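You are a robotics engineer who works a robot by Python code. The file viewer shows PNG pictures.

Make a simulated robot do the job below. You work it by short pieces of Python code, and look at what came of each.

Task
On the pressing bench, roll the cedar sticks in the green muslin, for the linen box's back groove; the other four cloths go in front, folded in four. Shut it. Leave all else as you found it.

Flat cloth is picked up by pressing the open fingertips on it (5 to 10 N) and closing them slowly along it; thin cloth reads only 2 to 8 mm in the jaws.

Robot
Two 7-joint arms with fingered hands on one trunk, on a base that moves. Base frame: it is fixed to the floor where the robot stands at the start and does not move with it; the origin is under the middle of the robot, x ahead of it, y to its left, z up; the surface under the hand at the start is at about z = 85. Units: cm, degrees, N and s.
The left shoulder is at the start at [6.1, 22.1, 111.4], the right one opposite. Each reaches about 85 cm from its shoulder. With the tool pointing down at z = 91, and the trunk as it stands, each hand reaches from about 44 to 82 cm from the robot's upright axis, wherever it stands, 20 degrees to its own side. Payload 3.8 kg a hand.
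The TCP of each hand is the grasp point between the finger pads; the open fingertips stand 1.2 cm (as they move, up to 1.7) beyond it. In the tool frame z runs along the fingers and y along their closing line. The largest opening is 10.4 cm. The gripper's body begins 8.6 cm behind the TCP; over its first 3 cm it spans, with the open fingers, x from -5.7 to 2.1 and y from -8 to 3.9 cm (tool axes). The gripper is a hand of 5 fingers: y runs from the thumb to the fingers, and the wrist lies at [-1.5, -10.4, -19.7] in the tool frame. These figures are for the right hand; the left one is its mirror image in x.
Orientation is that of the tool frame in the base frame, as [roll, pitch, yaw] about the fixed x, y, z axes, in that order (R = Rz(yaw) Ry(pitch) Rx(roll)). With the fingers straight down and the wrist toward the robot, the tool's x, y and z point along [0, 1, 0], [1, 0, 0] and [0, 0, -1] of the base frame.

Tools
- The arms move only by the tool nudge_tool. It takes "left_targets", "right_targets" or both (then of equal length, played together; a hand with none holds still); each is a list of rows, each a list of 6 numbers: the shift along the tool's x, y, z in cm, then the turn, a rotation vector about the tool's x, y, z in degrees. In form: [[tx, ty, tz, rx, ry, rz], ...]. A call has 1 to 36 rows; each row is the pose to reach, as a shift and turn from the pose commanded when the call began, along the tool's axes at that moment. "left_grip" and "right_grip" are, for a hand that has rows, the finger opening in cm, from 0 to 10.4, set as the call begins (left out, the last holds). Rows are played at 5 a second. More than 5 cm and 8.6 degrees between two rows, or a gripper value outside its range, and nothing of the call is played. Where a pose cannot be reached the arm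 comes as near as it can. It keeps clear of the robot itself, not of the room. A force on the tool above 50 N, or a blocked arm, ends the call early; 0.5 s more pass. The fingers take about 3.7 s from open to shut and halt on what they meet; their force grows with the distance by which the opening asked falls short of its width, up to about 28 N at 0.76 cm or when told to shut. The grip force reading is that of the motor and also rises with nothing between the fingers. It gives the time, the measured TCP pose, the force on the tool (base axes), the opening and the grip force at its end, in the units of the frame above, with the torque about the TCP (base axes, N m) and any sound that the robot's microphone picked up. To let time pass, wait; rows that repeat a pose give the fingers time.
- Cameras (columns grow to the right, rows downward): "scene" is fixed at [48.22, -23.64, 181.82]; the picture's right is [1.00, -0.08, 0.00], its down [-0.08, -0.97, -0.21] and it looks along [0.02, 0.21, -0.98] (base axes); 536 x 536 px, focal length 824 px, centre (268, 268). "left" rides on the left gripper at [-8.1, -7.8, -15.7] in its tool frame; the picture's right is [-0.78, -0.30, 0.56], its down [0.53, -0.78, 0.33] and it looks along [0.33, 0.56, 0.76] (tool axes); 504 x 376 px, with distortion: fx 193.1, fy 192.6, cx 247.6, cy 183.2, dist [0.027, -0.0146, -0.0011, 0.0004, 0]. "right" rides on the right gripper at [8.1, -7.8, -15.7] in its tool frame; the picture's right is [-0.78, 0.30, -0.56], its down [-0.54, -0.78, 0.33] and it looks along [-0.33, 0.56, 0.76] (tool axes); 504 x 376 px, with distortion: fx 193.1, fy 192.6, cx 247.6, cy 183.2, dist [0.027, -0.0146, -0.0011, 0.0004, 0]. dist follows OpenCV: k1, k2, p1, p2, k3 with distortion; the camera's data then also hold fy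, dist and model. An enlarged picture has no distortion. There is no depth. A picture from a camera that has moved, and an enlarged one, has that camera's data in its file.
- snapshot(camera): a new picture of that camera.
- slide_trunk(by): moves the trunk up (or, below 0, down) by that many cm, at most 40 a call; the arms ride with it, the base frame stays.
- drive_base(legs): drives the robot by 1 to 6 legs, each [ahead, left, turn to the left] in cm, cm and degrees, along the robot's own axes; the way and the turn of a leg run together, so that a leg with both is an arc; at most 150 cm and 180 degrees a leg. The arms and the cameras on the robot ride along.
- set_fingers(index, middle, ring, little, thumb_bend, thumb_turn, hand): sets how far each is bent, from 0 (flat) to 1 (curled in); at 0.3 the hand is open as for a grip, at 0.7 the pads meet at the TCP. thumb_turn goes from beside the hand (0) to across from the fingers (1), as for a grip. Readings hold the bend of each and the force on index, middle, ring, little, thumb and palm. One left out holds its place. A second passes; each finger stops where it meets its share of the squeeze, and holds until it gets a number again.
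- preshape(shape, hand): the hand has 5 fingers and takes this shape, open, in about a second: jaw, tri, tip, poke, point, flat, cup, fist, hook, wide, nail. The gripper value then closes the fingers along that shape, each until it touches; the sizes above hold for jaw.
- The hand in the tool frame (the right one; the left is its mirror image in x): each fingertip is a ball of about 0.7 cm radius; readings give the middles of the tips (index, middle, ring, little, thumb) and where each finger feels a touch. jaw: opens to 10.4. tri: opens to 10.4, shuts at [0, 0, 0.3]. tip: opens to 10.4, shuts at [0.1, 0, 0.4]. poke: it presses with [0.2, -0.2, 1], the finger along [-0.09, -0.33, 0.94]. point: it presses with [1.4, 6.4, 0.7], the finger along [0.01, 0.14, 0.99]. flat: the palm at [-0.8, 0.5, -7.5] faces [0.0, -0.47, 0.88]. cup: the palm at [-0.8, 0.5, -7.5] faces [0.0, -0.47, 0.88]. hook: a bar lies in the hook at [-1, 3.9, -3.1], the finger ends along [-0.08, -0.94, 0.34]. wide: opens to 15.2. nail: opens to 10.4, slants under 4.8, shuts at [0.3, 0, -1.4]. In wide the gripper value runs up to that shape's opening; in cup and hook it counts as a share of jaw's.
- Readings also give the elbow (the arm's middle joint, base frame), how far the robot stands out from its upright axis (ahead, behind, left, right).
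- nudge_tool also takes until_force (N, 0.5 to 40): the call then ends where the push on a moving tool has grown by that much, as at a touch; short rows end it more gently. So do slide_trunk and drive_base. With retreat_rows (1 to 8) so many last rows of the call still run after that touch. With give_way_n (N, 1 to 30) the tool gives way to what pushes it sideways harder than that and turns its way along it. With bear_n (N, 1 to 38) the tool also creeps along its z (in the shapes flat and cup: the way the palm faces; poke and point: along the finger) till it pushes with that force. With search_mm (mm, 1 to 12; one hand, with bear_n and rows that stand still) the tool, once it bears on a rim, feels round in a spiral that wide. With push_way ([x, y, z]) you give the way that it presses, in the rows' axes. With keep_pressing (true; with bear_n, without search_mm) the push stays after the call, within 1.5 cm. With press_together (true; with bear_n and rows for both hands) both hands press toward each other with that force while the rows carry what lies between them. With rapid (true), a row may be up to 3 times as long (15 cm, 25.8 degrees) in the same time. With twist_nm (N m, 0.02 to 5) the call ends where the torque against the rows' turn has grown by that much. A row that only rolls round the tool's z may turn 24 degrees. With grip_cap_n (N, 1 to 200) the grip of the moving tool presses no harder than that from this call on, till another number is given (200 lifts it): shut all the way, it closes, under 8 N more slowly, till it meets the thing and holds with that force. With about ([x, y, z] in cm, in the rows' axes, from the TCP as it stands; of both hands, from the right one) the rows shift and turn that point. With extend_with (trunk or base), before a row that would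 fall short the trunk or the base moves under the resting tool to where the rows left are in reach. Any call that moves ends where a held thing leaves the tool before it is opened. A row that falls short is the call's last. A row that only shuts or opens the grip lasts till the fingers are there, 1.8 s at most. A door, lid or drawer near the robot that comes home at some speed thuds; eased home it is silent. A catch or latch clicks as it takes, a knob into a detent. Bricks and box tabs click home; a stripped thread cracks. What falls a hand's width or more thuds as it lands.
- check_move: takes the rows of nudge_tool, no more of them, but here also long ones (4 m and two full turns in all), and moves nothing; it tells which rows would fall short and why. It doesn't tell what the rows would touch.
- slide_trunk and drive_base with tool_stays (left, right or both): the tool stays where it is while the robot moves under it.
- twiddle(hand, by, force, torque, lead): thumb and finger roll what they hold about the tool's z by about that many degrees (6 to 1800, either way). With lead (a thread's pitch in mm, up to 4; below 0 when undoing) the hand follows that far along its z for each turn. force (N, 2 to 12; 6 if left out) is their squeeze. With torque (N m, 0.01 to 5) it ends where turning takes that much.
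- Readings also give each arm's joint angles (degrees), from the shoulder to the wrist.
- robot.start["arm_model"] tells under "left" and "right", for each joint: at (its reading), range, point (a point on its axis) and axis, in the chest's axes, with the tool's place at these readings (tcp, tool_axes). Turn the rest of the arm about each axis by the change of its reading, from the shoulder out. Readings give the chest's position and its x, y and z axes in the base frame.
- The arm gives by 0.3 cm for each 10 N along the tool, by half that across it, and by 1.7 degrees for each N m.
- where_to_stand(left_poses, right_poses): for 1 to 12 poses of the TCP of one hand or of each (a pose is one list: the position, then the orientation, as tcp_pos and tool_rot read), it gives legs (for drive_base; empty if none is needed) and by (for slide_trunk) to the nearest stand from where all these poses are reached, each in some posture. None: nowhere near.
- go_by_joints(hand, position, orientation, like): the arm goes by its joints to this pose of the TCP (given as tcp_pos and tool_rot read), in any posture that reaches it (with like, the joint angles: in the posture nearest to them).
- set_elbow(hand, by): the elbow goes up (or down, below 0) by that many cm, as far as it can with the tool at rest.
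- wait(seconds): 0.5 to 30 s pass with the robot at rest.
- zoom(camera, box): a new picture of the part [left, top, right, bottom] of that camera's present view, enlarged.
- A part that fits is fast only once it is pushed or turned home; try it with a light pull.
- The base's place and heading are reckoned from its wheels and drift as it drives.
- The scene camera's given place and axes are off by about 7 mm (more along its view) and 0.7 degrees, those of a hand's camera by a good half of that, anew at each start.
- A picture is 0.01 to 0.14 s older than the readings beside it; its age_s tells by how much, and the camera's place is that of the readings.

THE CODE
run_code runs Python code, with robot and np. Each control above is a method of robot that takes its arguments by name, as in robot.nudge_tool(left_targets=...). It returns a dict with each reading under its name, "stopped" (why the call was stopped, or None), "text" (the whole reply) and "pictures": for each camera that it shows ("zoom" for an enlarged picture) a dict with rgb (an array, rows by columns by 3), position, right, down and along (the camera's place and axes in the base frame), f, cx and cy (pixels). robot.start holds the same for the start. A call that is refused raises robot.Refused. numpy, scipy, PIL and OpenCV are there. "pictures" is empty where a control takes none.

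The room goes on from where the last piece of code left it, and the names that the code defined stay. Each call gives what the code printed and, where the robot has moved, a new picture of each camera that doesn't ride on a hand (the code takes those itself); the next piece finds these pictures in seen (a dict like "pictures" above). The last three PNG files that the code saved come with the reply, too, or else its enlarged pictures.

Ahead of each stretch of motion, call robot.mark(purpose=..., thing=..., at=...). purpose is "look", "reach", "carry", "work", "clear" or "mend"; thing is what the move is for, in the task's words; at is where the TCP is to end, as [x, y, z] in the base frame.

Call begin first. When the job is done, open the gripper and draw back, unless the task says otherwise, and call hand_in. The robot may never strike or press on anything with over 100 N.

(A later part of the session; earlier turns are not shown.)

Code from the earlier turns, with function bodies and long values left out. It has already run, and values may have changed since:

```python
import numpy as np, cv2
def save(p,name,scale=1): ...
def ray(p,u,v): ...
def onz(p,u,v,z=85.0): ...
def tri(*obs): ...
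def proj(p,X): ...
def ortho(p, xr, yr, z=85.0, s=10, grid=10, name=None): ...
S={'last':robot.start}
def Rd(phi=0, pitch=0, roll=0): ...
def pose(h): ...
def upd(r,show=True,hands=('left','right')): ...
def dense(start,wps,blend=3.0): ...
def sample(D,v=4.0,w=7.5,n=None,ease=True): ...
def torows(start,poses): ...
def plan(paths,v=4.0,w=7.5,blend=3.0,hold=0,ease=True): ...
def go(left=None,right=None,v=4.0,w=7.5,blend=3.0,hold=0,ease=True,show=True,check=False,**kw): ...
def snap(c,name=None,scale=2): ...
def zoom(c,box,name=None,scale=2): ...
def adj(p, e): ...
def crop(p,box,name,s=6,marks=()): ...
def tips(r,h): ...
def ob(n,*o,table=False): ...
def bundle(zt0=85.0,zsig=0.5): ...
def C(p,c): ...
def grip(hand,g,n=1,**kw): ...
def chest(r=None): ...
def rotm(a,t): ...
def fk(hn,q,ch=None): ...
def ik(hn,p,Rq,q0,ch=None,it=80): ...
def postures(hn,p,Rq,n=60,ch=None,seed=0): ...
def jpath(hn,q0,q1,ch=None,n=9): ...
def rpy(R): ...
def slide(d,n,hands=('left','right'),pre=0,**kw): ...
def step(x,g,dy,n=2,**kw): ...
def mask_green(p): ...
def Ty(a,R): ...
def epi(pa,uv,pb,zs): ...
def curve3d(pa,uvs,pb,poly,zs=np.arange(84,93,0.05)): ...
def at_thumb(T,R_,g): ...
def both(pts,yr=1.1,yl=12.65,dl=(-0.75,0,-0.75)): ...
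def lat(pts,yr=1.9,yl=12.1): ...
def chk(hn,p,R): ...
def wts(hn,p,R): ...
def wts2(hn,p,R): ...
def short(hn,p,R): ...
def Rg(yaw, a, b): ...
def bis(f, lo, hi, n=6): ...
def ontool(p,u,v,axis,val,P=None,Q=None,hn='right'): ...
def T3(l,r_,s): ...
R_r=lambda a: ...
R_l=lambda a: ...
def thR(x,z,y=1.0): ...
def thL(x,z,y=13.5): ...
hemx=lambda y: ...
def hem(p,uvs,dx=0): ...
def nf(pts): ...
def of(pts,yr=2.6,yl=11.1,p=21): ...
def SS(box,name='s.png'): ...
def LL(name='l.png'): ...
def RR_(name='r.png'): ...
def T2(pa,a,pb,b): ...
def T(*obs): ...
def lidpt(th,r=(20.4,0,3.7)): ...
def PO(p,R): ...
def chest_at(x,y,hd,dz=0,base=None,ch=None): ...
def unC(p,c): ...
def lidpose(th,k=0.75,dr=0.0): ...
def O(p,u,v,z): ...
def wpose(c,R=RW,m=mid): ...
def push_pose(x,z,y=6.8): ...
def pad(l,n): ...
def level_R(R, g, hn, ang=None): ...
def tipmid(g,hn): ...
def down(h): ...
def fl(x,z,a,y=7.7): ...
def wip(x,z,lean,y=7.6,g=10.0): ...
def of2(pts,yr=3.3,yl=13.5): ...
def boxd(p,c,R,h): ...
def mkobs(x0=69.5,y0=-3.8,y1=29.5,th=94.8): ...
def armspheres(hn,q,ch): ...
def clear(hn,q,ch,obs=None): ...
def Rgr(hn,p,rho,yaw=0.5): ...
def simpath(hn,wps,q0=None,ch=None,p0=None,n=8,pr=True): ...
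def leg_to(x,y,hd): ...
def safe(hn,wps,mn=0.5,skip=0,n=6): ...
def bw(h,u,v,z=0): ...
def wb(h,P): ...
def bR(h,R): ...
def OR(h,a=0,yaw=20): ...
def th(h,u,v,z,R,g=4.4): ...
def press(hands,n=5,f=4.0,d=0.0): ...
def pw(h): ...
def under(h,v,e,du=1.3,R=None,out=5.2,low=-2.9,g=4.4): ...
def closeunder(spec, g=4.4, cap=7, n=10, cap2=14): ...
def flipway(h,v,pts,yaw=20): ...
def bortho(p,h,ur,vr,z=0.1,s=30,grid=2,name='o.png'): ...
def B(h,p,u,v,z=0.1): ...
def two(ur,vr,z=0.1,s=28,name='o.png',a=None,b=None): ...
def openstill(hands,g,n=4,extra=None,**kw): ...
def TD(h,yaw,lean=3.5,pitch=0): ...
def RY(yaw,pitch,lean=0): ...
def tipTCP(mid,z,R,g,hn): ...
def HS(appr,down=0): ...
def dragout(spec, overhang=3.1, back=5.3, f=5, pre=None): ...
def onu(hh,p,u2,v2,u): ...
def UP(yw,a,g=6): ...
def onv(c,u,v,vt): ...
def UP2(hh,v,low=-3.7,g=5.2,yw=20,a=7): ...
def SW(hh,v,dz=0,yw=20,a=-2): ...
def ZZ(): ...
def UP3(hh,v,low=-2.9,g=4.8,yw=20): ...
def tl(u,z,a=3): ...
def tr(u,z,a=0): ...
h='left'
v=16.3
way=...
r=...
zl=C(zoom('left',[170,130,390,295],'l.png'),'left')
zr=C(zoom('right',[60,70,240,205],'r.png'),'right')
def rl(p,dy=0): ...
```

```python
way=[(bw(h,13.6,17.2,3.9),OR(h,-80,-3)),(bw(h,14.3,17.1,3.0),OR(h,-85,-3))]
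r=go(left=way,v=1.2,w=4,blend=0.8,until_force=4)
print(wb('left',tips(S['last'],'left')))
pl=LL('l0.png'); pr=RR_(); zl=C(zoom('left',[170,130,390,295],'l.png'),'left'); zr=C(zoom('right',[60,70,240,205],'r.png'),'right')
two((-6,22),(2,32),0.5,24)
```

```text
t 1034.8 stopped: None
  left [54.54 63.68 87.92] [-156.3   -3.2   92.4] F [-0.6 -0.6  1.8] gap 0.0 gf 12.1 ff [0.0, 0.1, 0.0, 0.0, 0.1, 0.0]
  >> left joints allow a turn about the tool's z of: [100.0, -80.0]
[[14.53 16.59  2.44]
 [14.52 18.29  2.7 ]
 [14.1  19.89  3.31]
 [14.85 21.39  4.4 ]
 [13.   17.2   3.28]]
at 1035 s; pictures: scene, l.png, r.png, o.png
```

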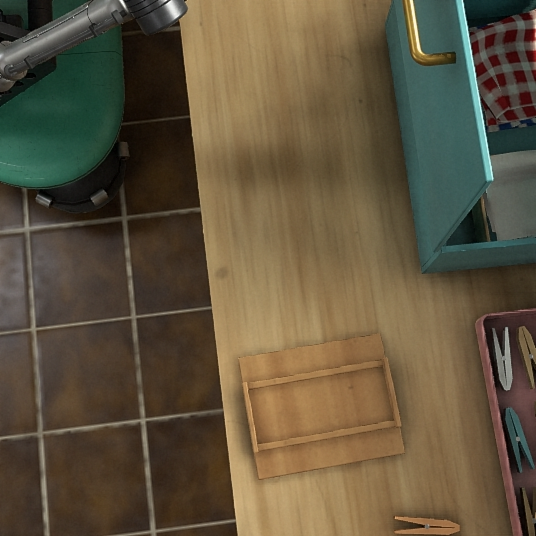

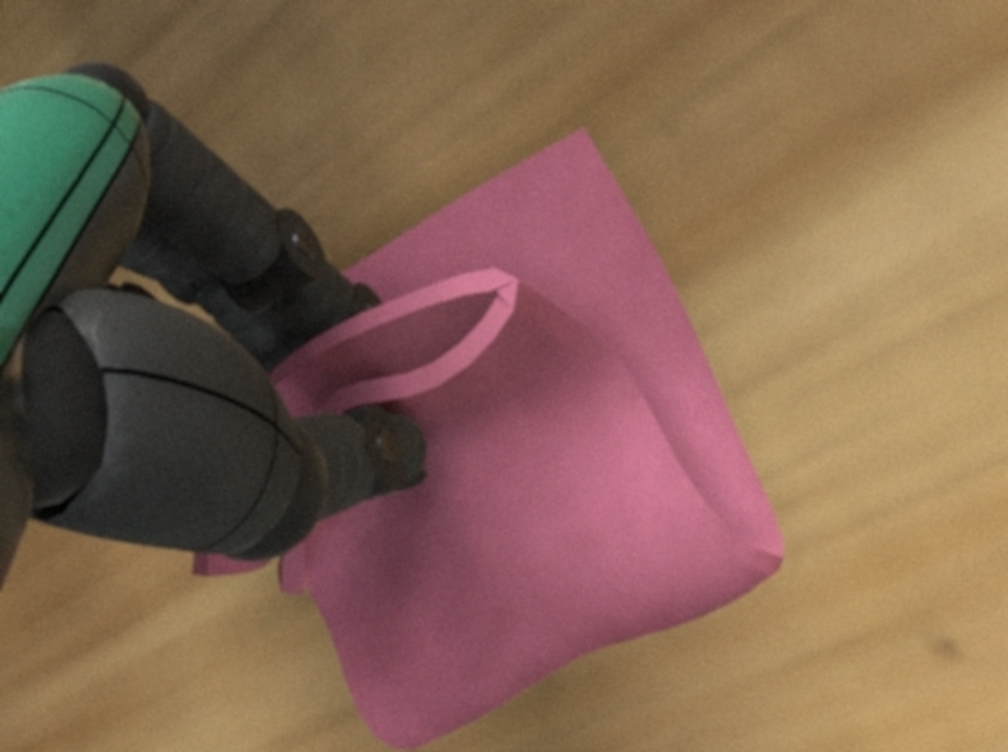

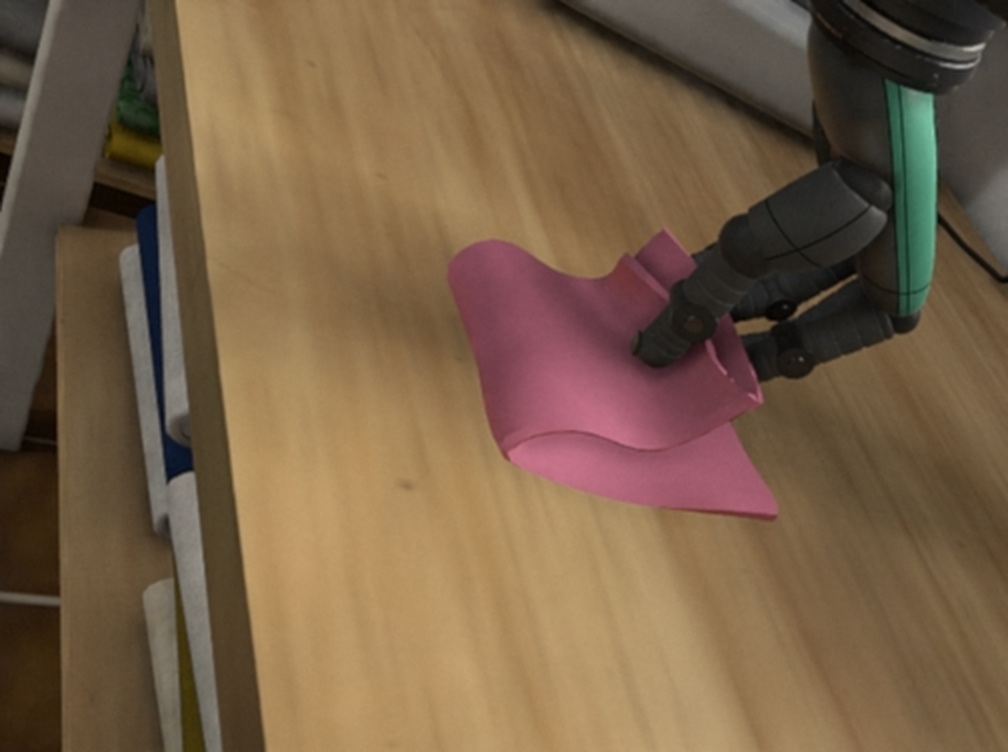

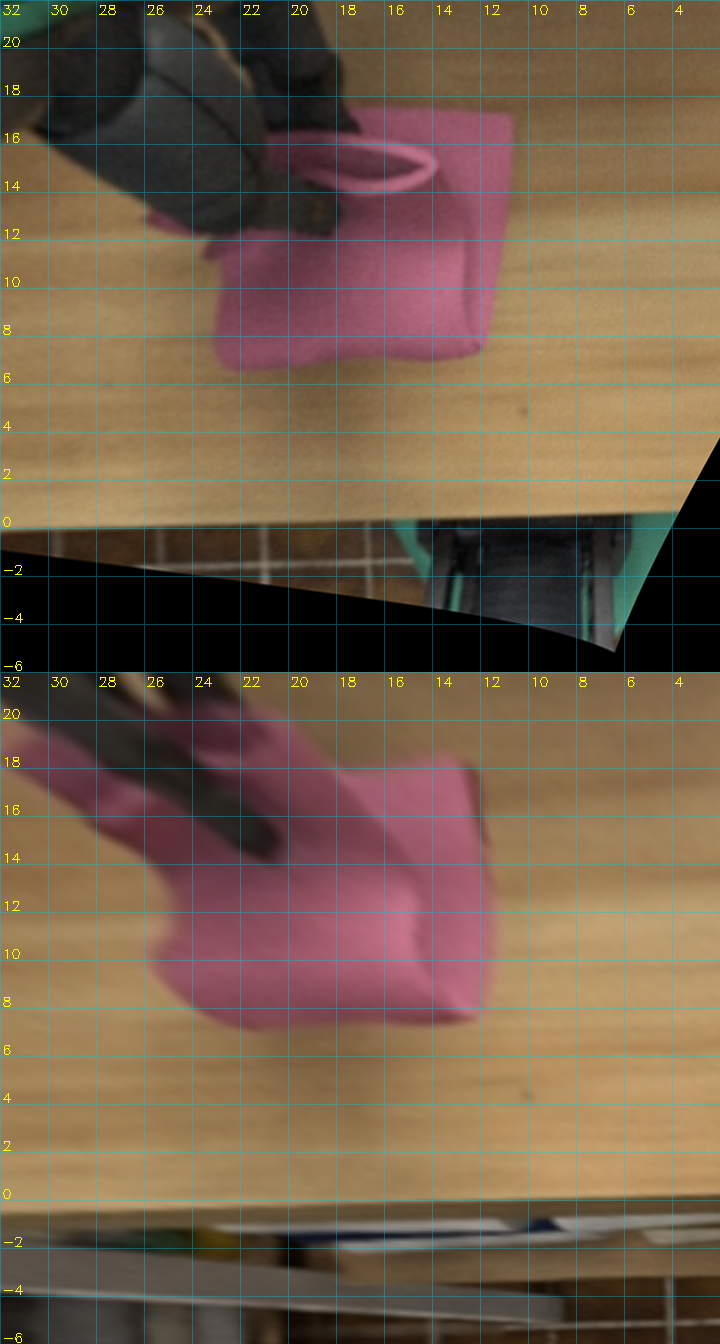

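```python
P0,Q0_=pose(h); t0=wb(h,tips(S['last'],h))[4]; n=8; G=4.4; rows=[]
for i in range(1,n+1):
    s=i/n; gi=0.3+(G-0.3)*s
    t=t0*(1-s)+np.array([13.9,17.1,2.8])*s+np.array([0,0,0.5*np.sin(np.pi*s)])
    R=OR(h,-85+30*min(1,s*1.3),-3); rows.append((at_thumb(bw(h,*t),R,gi),R))
    print(wb(h,rows[-1][0]), wb(h,rows[-1][0]+R.apply([-0.6,gi/2+0.7,0.4])))
robot.mark(purpose='clear',thing='pink cloth: let the flap down',at=list(map(float,rows[-1][0])))
r=upd(robot.nudge_tool(left_targets=torows((P0,Q0_),rows),left_grip=G),True,(h,))
print(wb('left',tips(S['last'],'left')))
pl=LL('l0.png'); pr=RR_(); zl=C(zoom('left',[170,130,390,295],'l.png'),'left'); zr=C(zoom('right',[60,70,240,205],'r.png'),'right')
two((-6,22),(2,32),0.5,24)
```

```text
[14.33 17.2   3.31] [15.25 16.65  2.54]
[14.7  17.2   3.45] [15.93 16.65  2.7 ]
[15.06 17.19  3.58] [16.6  16.65  2.9 ]
[15.42 17.19  3.69] [17.27 16.65  3.11]
[15.77 17.18  3.76] [17.92 16.65  3.35]
[16.1  17.17  3.8 ] [18.53 16.65  3.6 ]
[16.46 17.17  3.64] [19.15 16.65  3.49]
[16.83 17.16  3.41] [19.77 16.65  3.29]
t 1037.4 stopped: None
  left [57.1  63.78 88.14] [174.2  -2.3  94. ] F [-0.1  0.1  1.2] gap 4.45 gf 0.0 ff [0.0, 0.0, 0.0, 0.1, 0.0, 0.0]
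  >> left joints allow a turn about the tool's z of: [160.0, -70.0]
[[19.72 16.66  3.23]
 [19.65 18.37  3.27]
 [19.71 19.95  3.74]
 [19.68 21.47  4.99]
 [13.9  17.13  2.71]]
at 1037 s; pictures: scene, l.png, r.png, o.png
```

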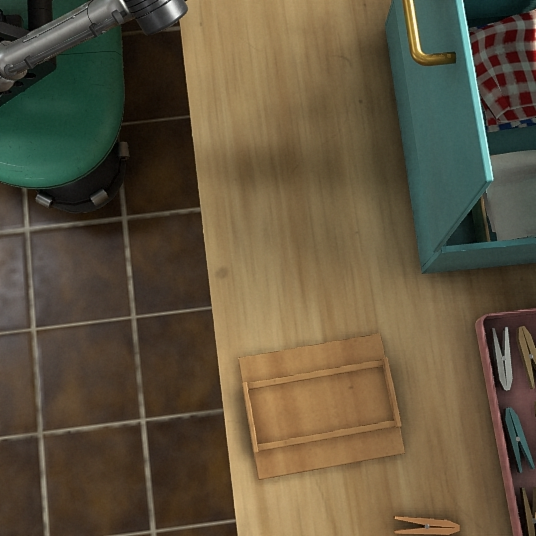

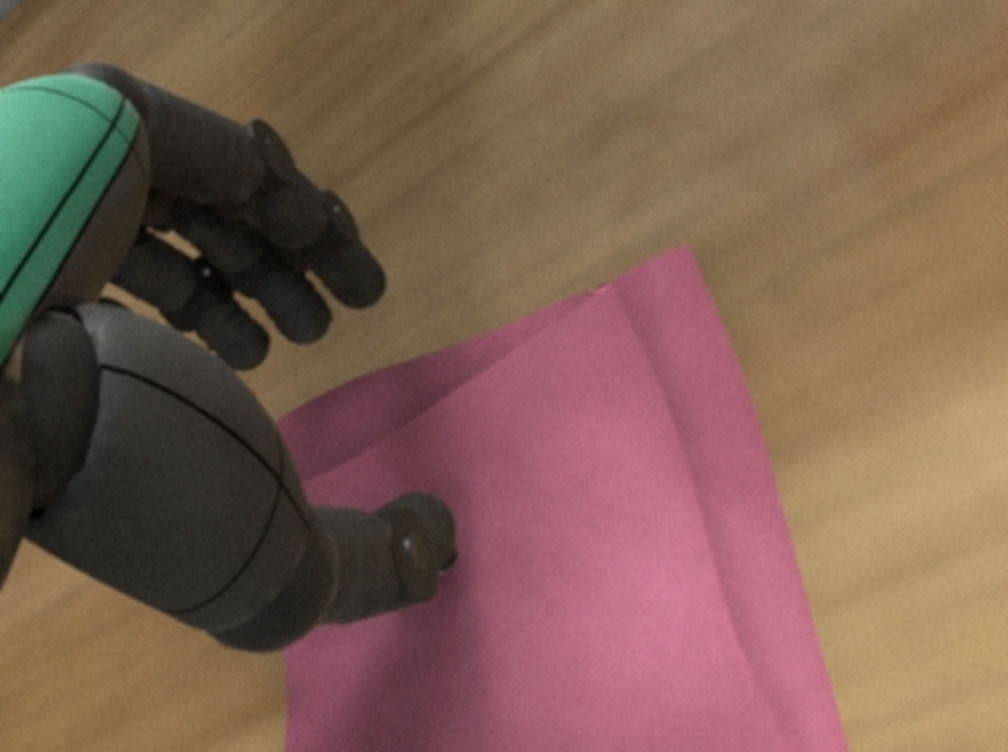

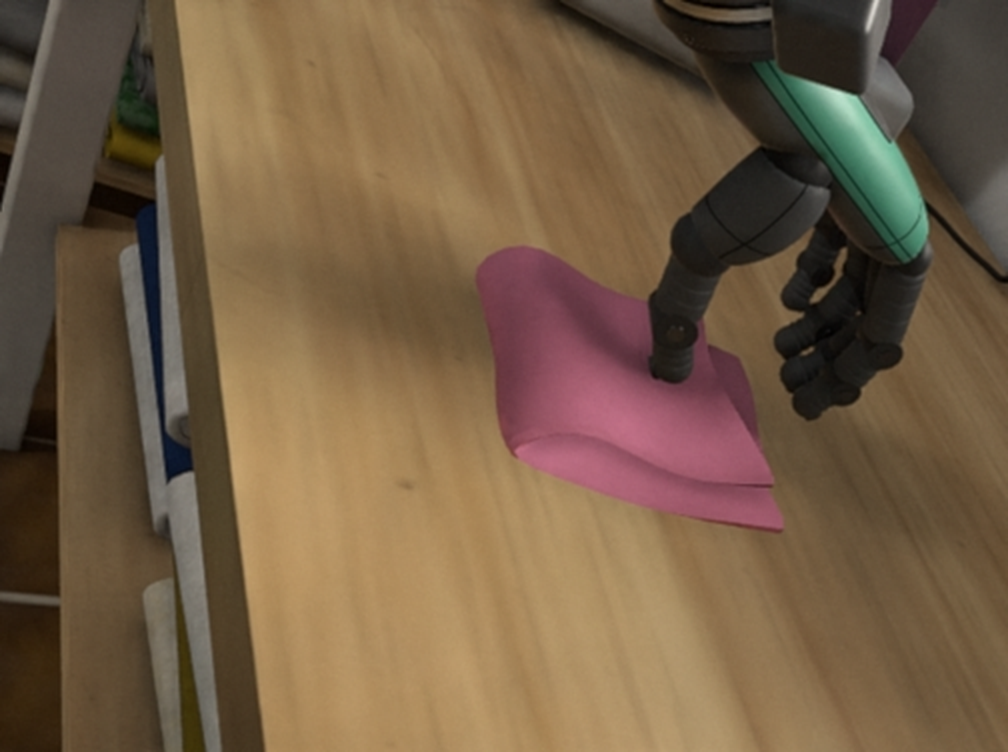

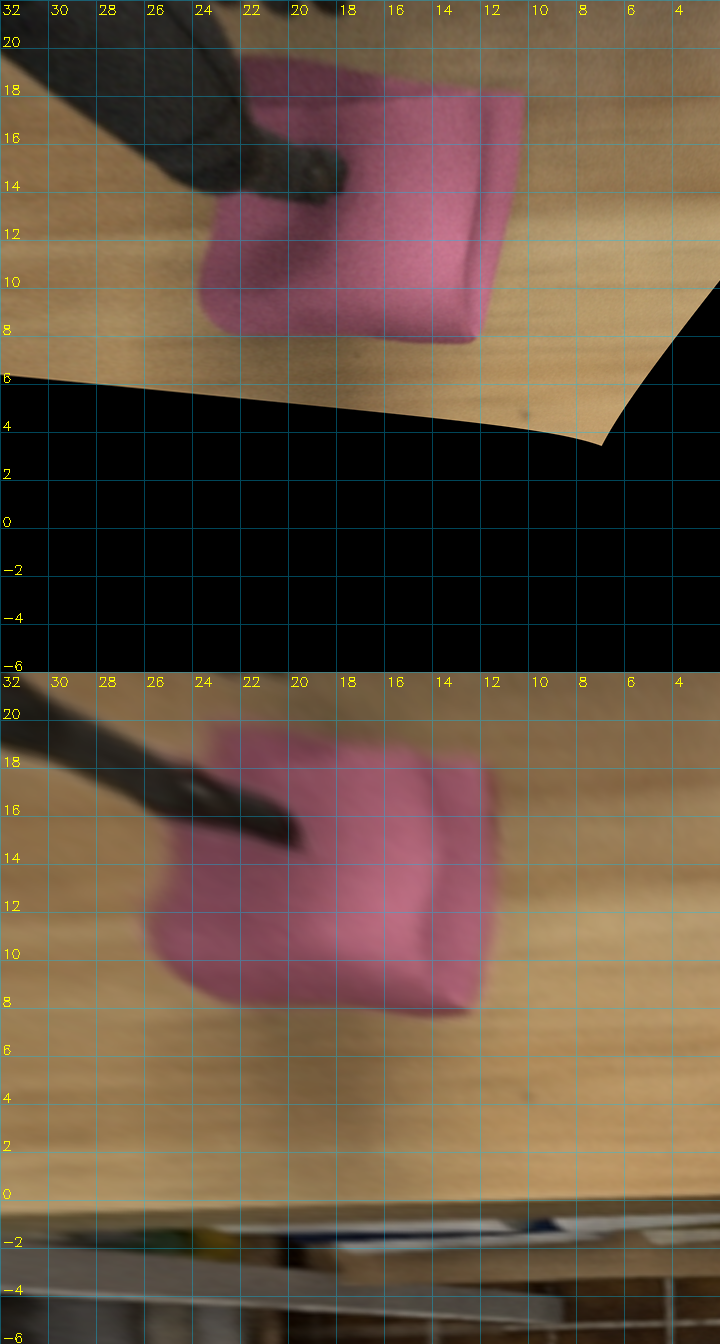

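```python
R=TD(h,0,3.5,0.6)
way=[(pose(h)[0]+[0,0,1.8],pose(h)[1]),(bw(h,13.2,16.8,5.6),R)]
robot.mark(purpose='reach',thing='pink cloth: top of the folded pack',at=list(map(float,bw(h,13.2,16.8,3))))
r=go(left=way,v=2.0,blend=1.2,left_grip=3.6)
print(wb('left',tips(S['last'],'left')))
pl=LL('l0.png'); pr=RR_(); zl=C(zoom('left',[170,150,410,330],'l.png'),'left'); zr=C(zoom('right',[60,70,240,205],'r.png'),'right')
two((-6,22),(2,32),0.5,24)
```

```text
t 1038.6 stopped: None
  left [53.5  63.28 90.45] [179.    3.4  92.5] F [0.1 0.  0.2] gap 3.44 gf 0.1 ff [0.0, 0.0, 0.0, 0.0, 0.0, 0.1]
  >> left joints allow a turn about the tool's z of: [210.0, -40.0]
[[15.77 16.17  5.36]
 [15.77 17.85  5.22]
 [15.63 19.54  5.55]
 [15.88 21.16  6.6 ]
 [10.67 16.75  5.29]]
at 1039 s; pictures: scene, l.png, r.png, o.png
```

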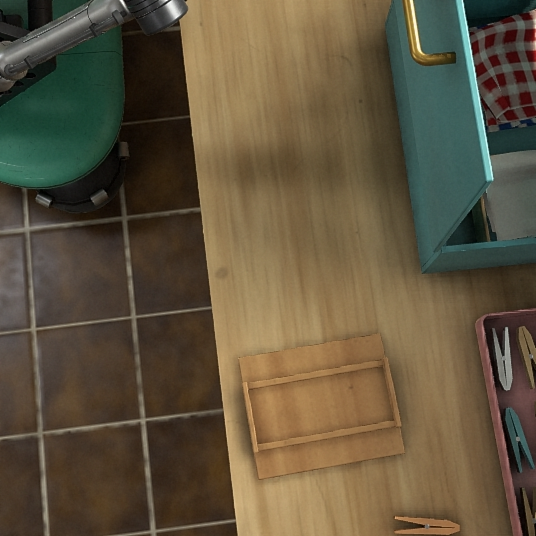

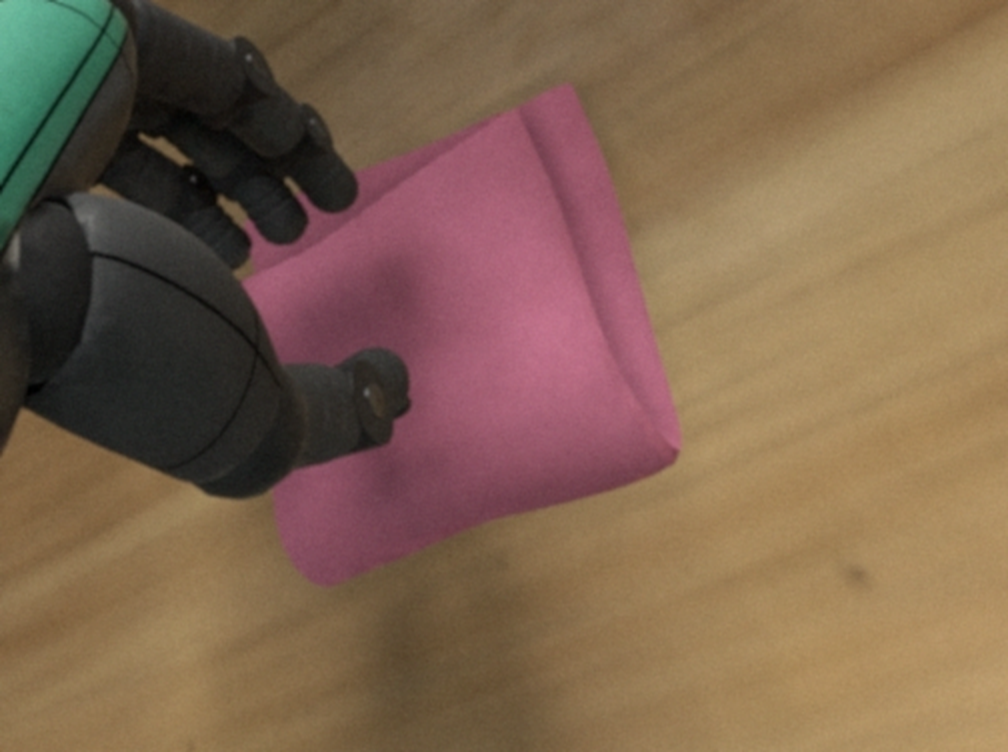

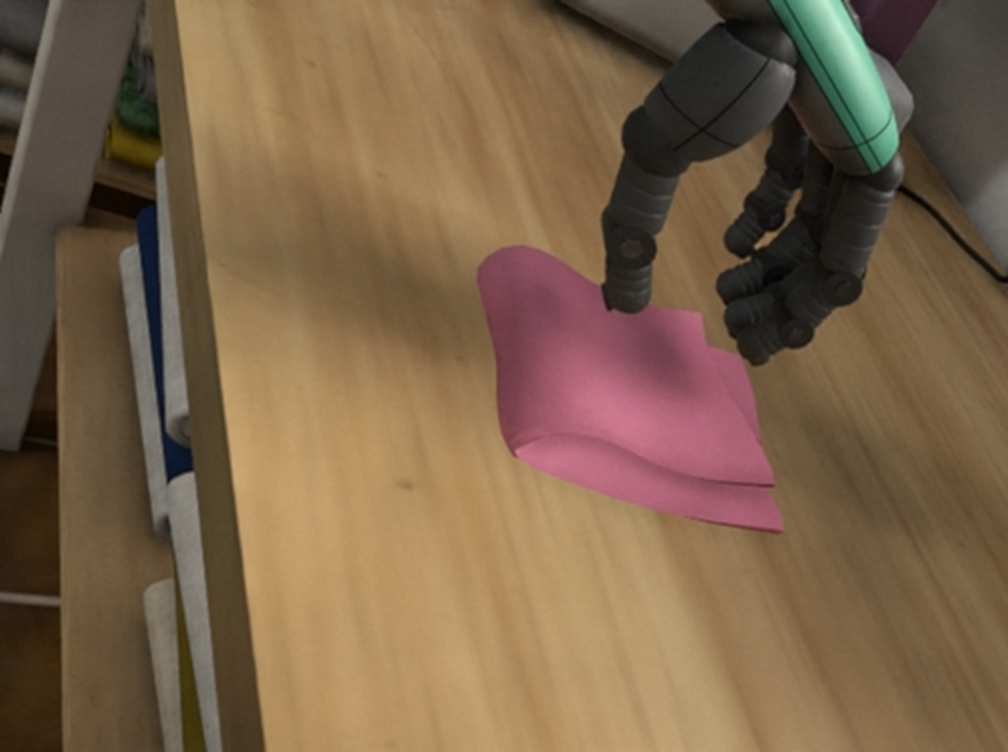

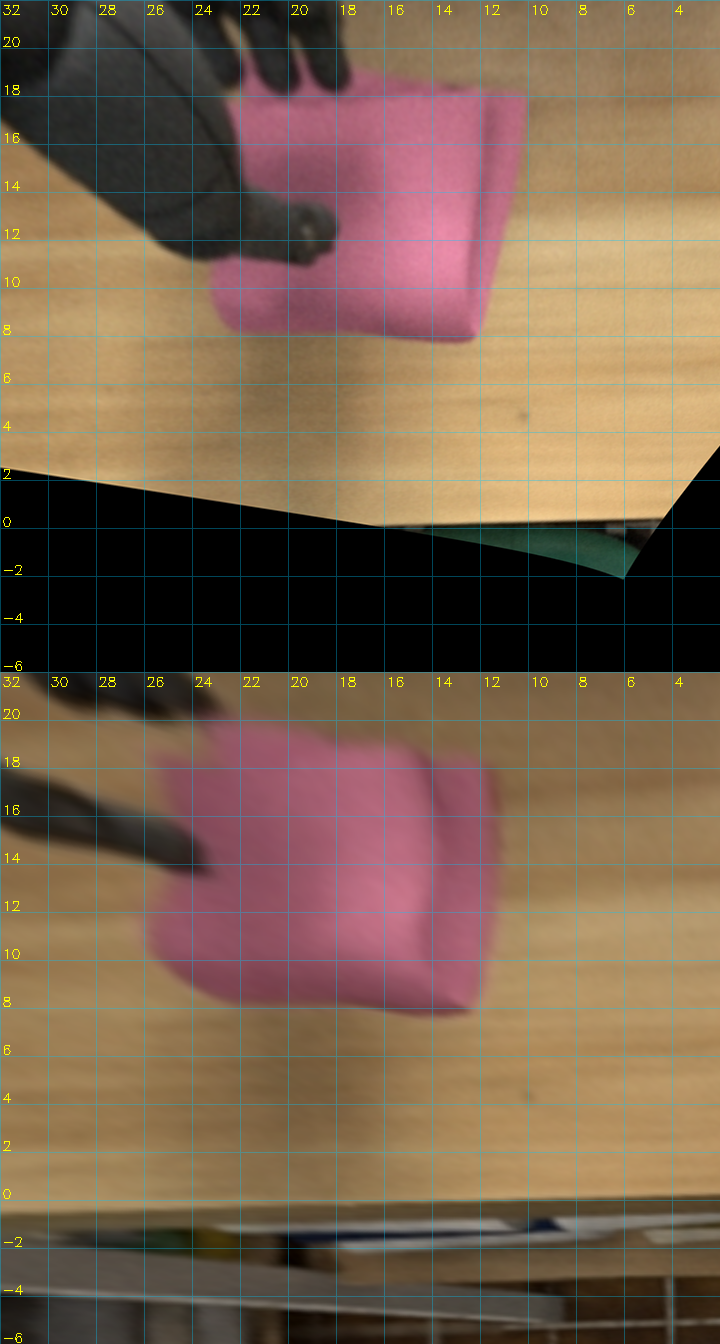

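```python
r=go(left=[(bw(h,13.7,16.5,3.3),R)],v=1.5,left_grip=2.8,until_force=4)
r=press((h,),4,5)
print(wb('left',tips(S['last'],'left')))
pl=LL('l0.png'); pr=RR_(); zl=C(zoom('left',[170,150,410,330],'l.png'),'left'); zr=C(zoom('right',[60,70,240,205],'r.png'),'right')
two((-6,22),(2,32),0.5,24)
```

```text
t 1039.9 stopped: None
  left [53.99 63.01 88.08] [179.6   3.3  92. ] F [-0.2  0.6  1.1] gap 2.74 gf 0.2 ff [0.0, 0.1, 0.1, 0.0, 0.0, 0.0]
  >> left joints allow a turn about the tool's z of: [210.0, -50.0]
t 1041.2 stopped: None
  left [53.97 63.03 87.75] [179.6   3.3  92. ] F [0.  0.4 2.7] gap 2.97 gf 0.1 ff [0.0, 0.0, 0.1, 0.0, 0.0, 0.0]
  >> left joints allow a turn about the tool's z of: [210.0, -50.0]
[[15.71 15.84  2.64]
 [15.77 17.59  2.54]
 [15.83 19.14  2.76]
 [16.05 20.92  3.91]
 [11.46 16.48  2.72]]
at 1041 s; pictures: scene, l.png, r.png, o.png
```

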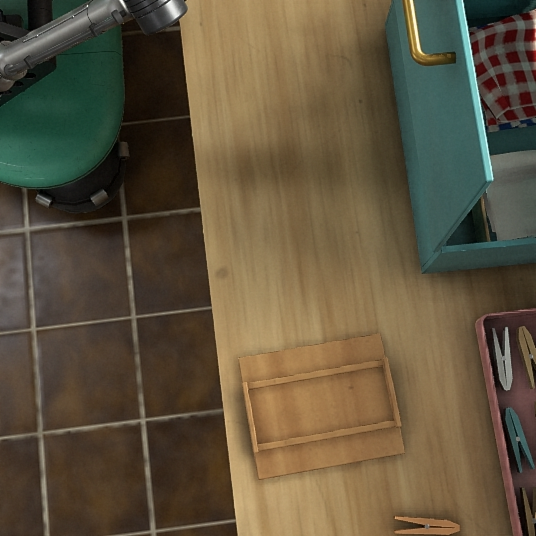

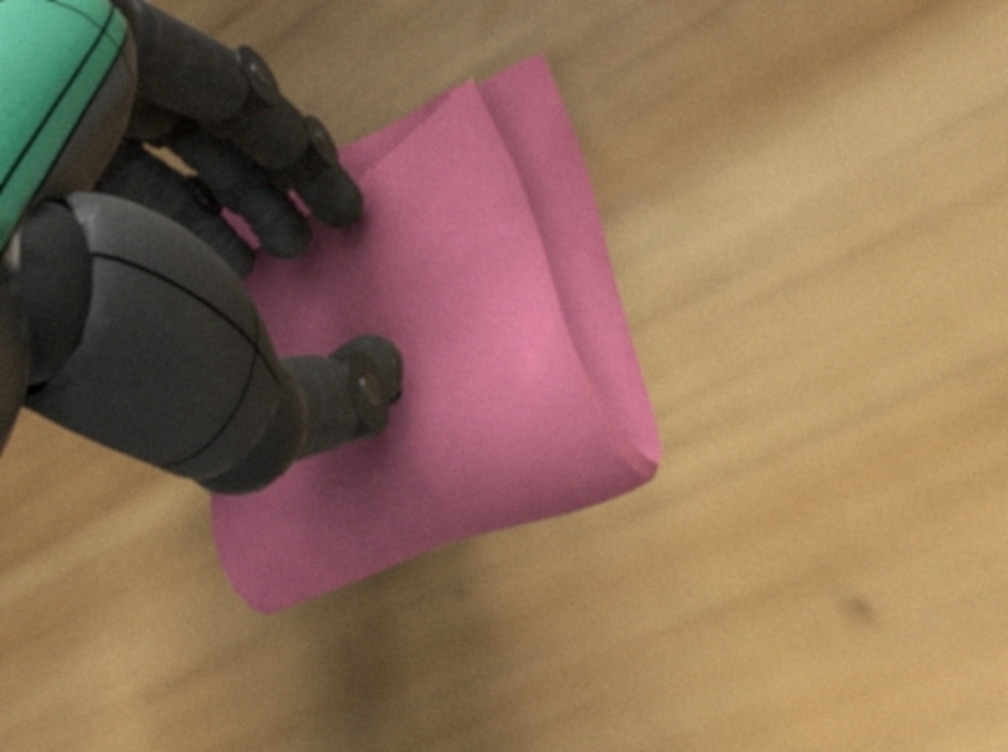

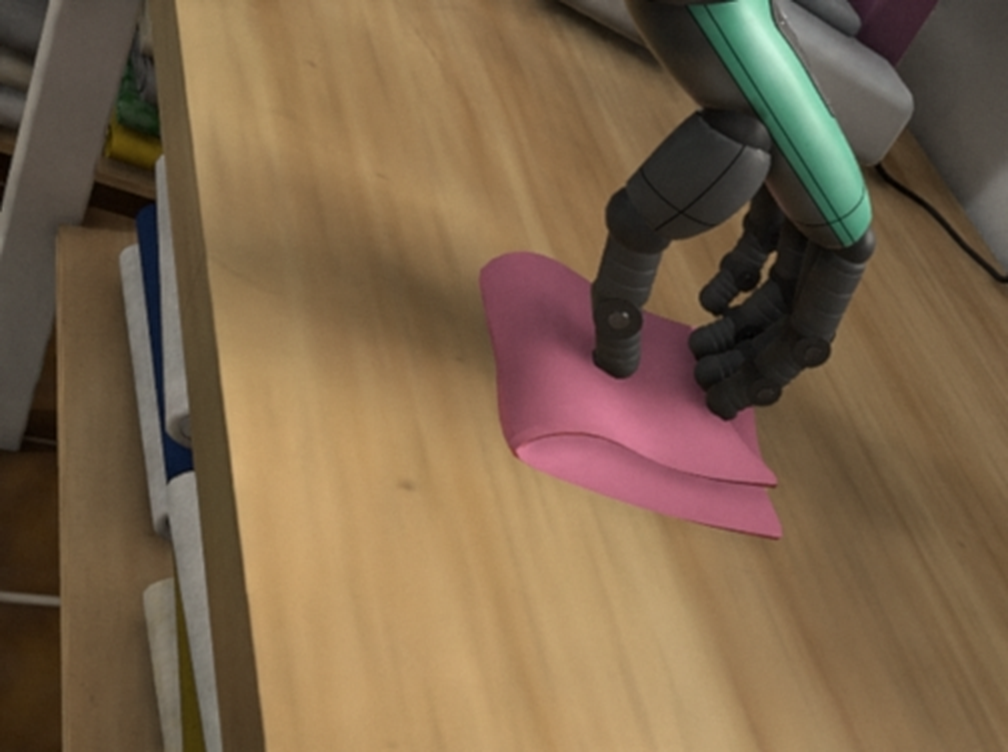

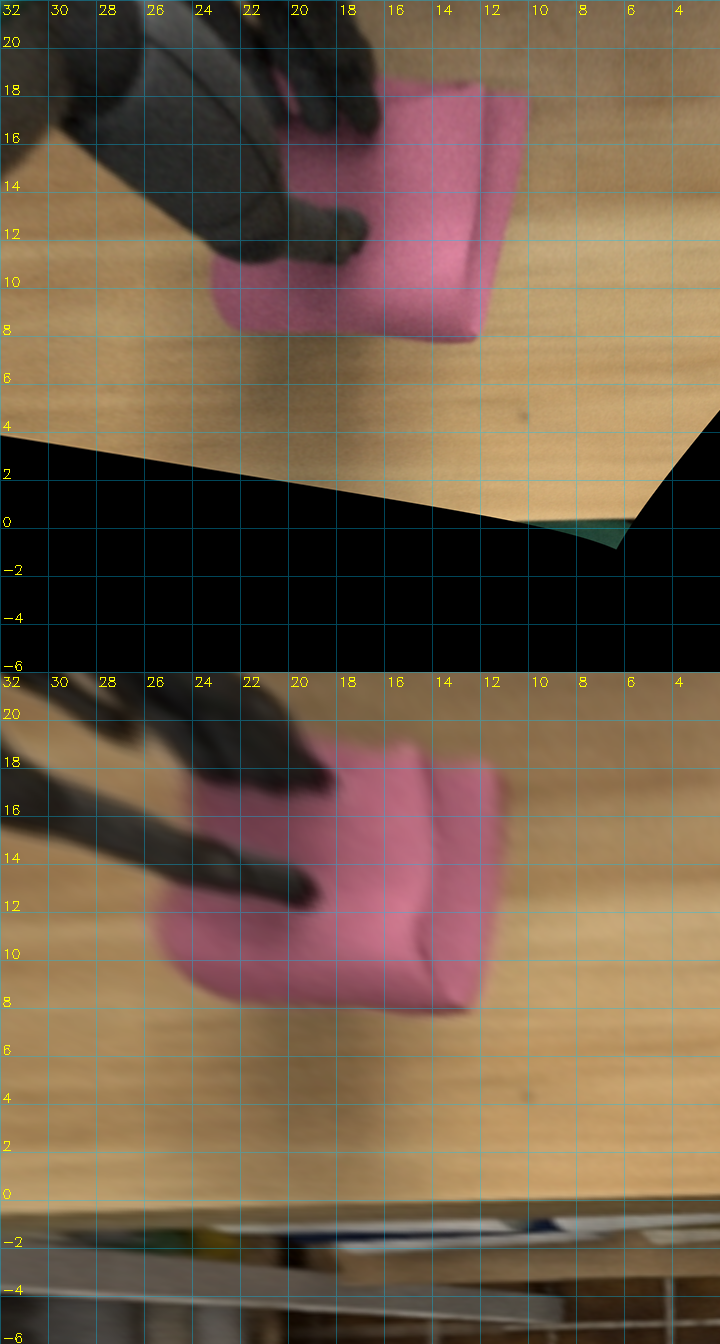

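```python
robot.mark(purpose='work',thing='pink cloth: draw the pack to the bench edge',at=list(map(float,bw(h,3.5,16.5,2.7))))
d=bw(h,-3.2,0,0)-bw(h,0,0,0)
r=slide(d,4,(h,),pre=3,bear_n=6,push_way=down(h))
print(wb('left',tips(S['last'],'left')))
pl=LL('l0.png'); pr=RR_(); zl=C(zoom('left',[170,150,410,330],'l.png'),'left'); zr=C(zoom('right',[60,70,240,205],'r.png'),'right')
two((-6,22),(2,32),0.5,24)
```

```text
t 1043.0 stopped: None
  left [50.91 62.92 87.48] [179.3   3.5  92. ] F [ 1.9 -0.5  4.8] gap 2.3 gf 0.4 ff [0.1, 0.0, 0.0, 0.0, 0.0, 0.0]
  >> left joints allow a turn about the tool's z of: [220.0, -40.0]
   torque left [0.02, -0.03, 0.03] None
[[12.19 15.9   2.37]
 [12.43 17.62  2.26]
 [11.72 19.23  2.52]
 [11.95 20.79  3.68]
 [ 8.85 16.43  2.44]]
at 1043 s; pictures: scene, l.png, r.png, o.png
```

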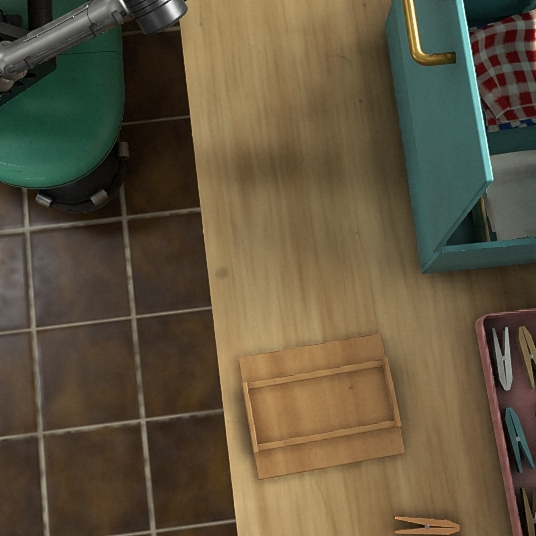

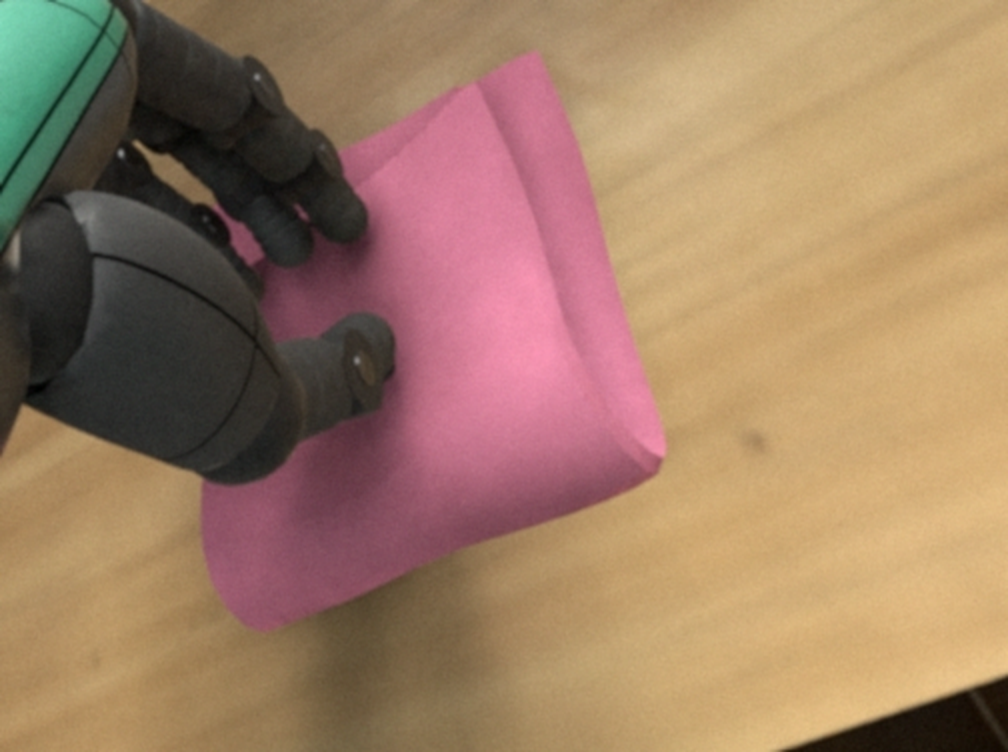

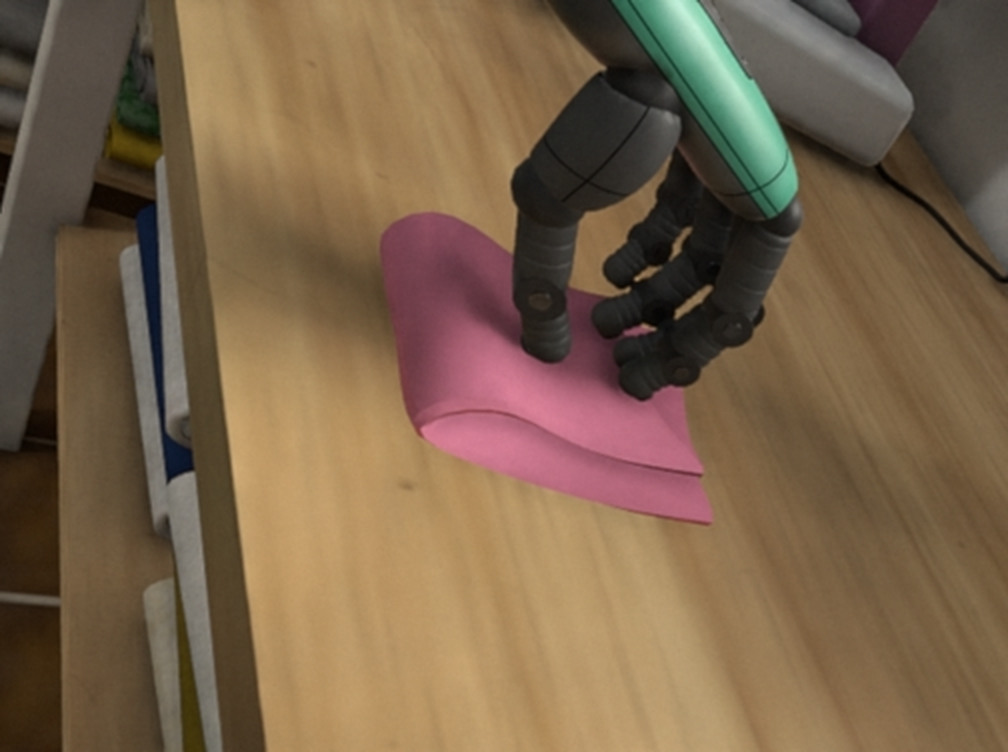

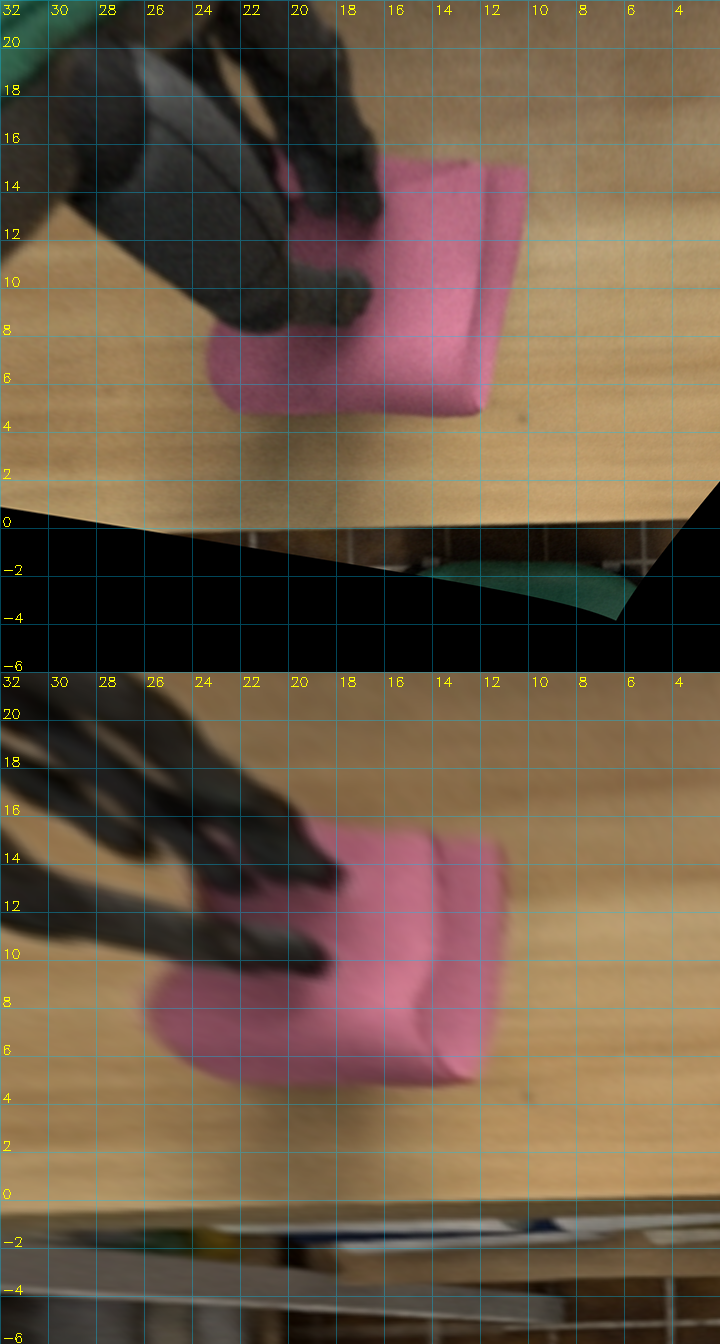

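```python
d=bw(h,-7.2,0,0)-bw(h,0,0,0)
r=slide(d,8,(h,),bear_n=5,push_way=down(h))
print(wb('left',tips(S['last'],'left')))
pl=LL('l0.png'); pr=RR_(); zl=C(zoom('left',[170,150,410,330],'l.png'),'left'); zr=C(zoom('right',[40,70,220,205],'r.png'),'right')
two((-6,22),(2,32),0.5,24)
```

```text
t 1045.0 stopped: None
  left [43.72 62.59 87.52] [179.3   3.5  92. ] F [ 2.4 -0.2  5.5] gap 2.3 gf 0.3 ff [0.0, 0.0, 0.0, 0.0, 0.1, 0.1]
  >> left joints allow a turn about the tool's z of: [250.0, -30.0]
   torque left [0.06, 0.04, 0.03] None
[[ 5.   15.85  2.41]
 [ 5.23 17.56  2.3 ]
 [ 4.52 19.17  2.56]
 [ 4.75 20.74  3.72]
 [ 1.74 16.47  2.54]]
at 1045 s; pictures: scene, l.png, r.png, o.png
```

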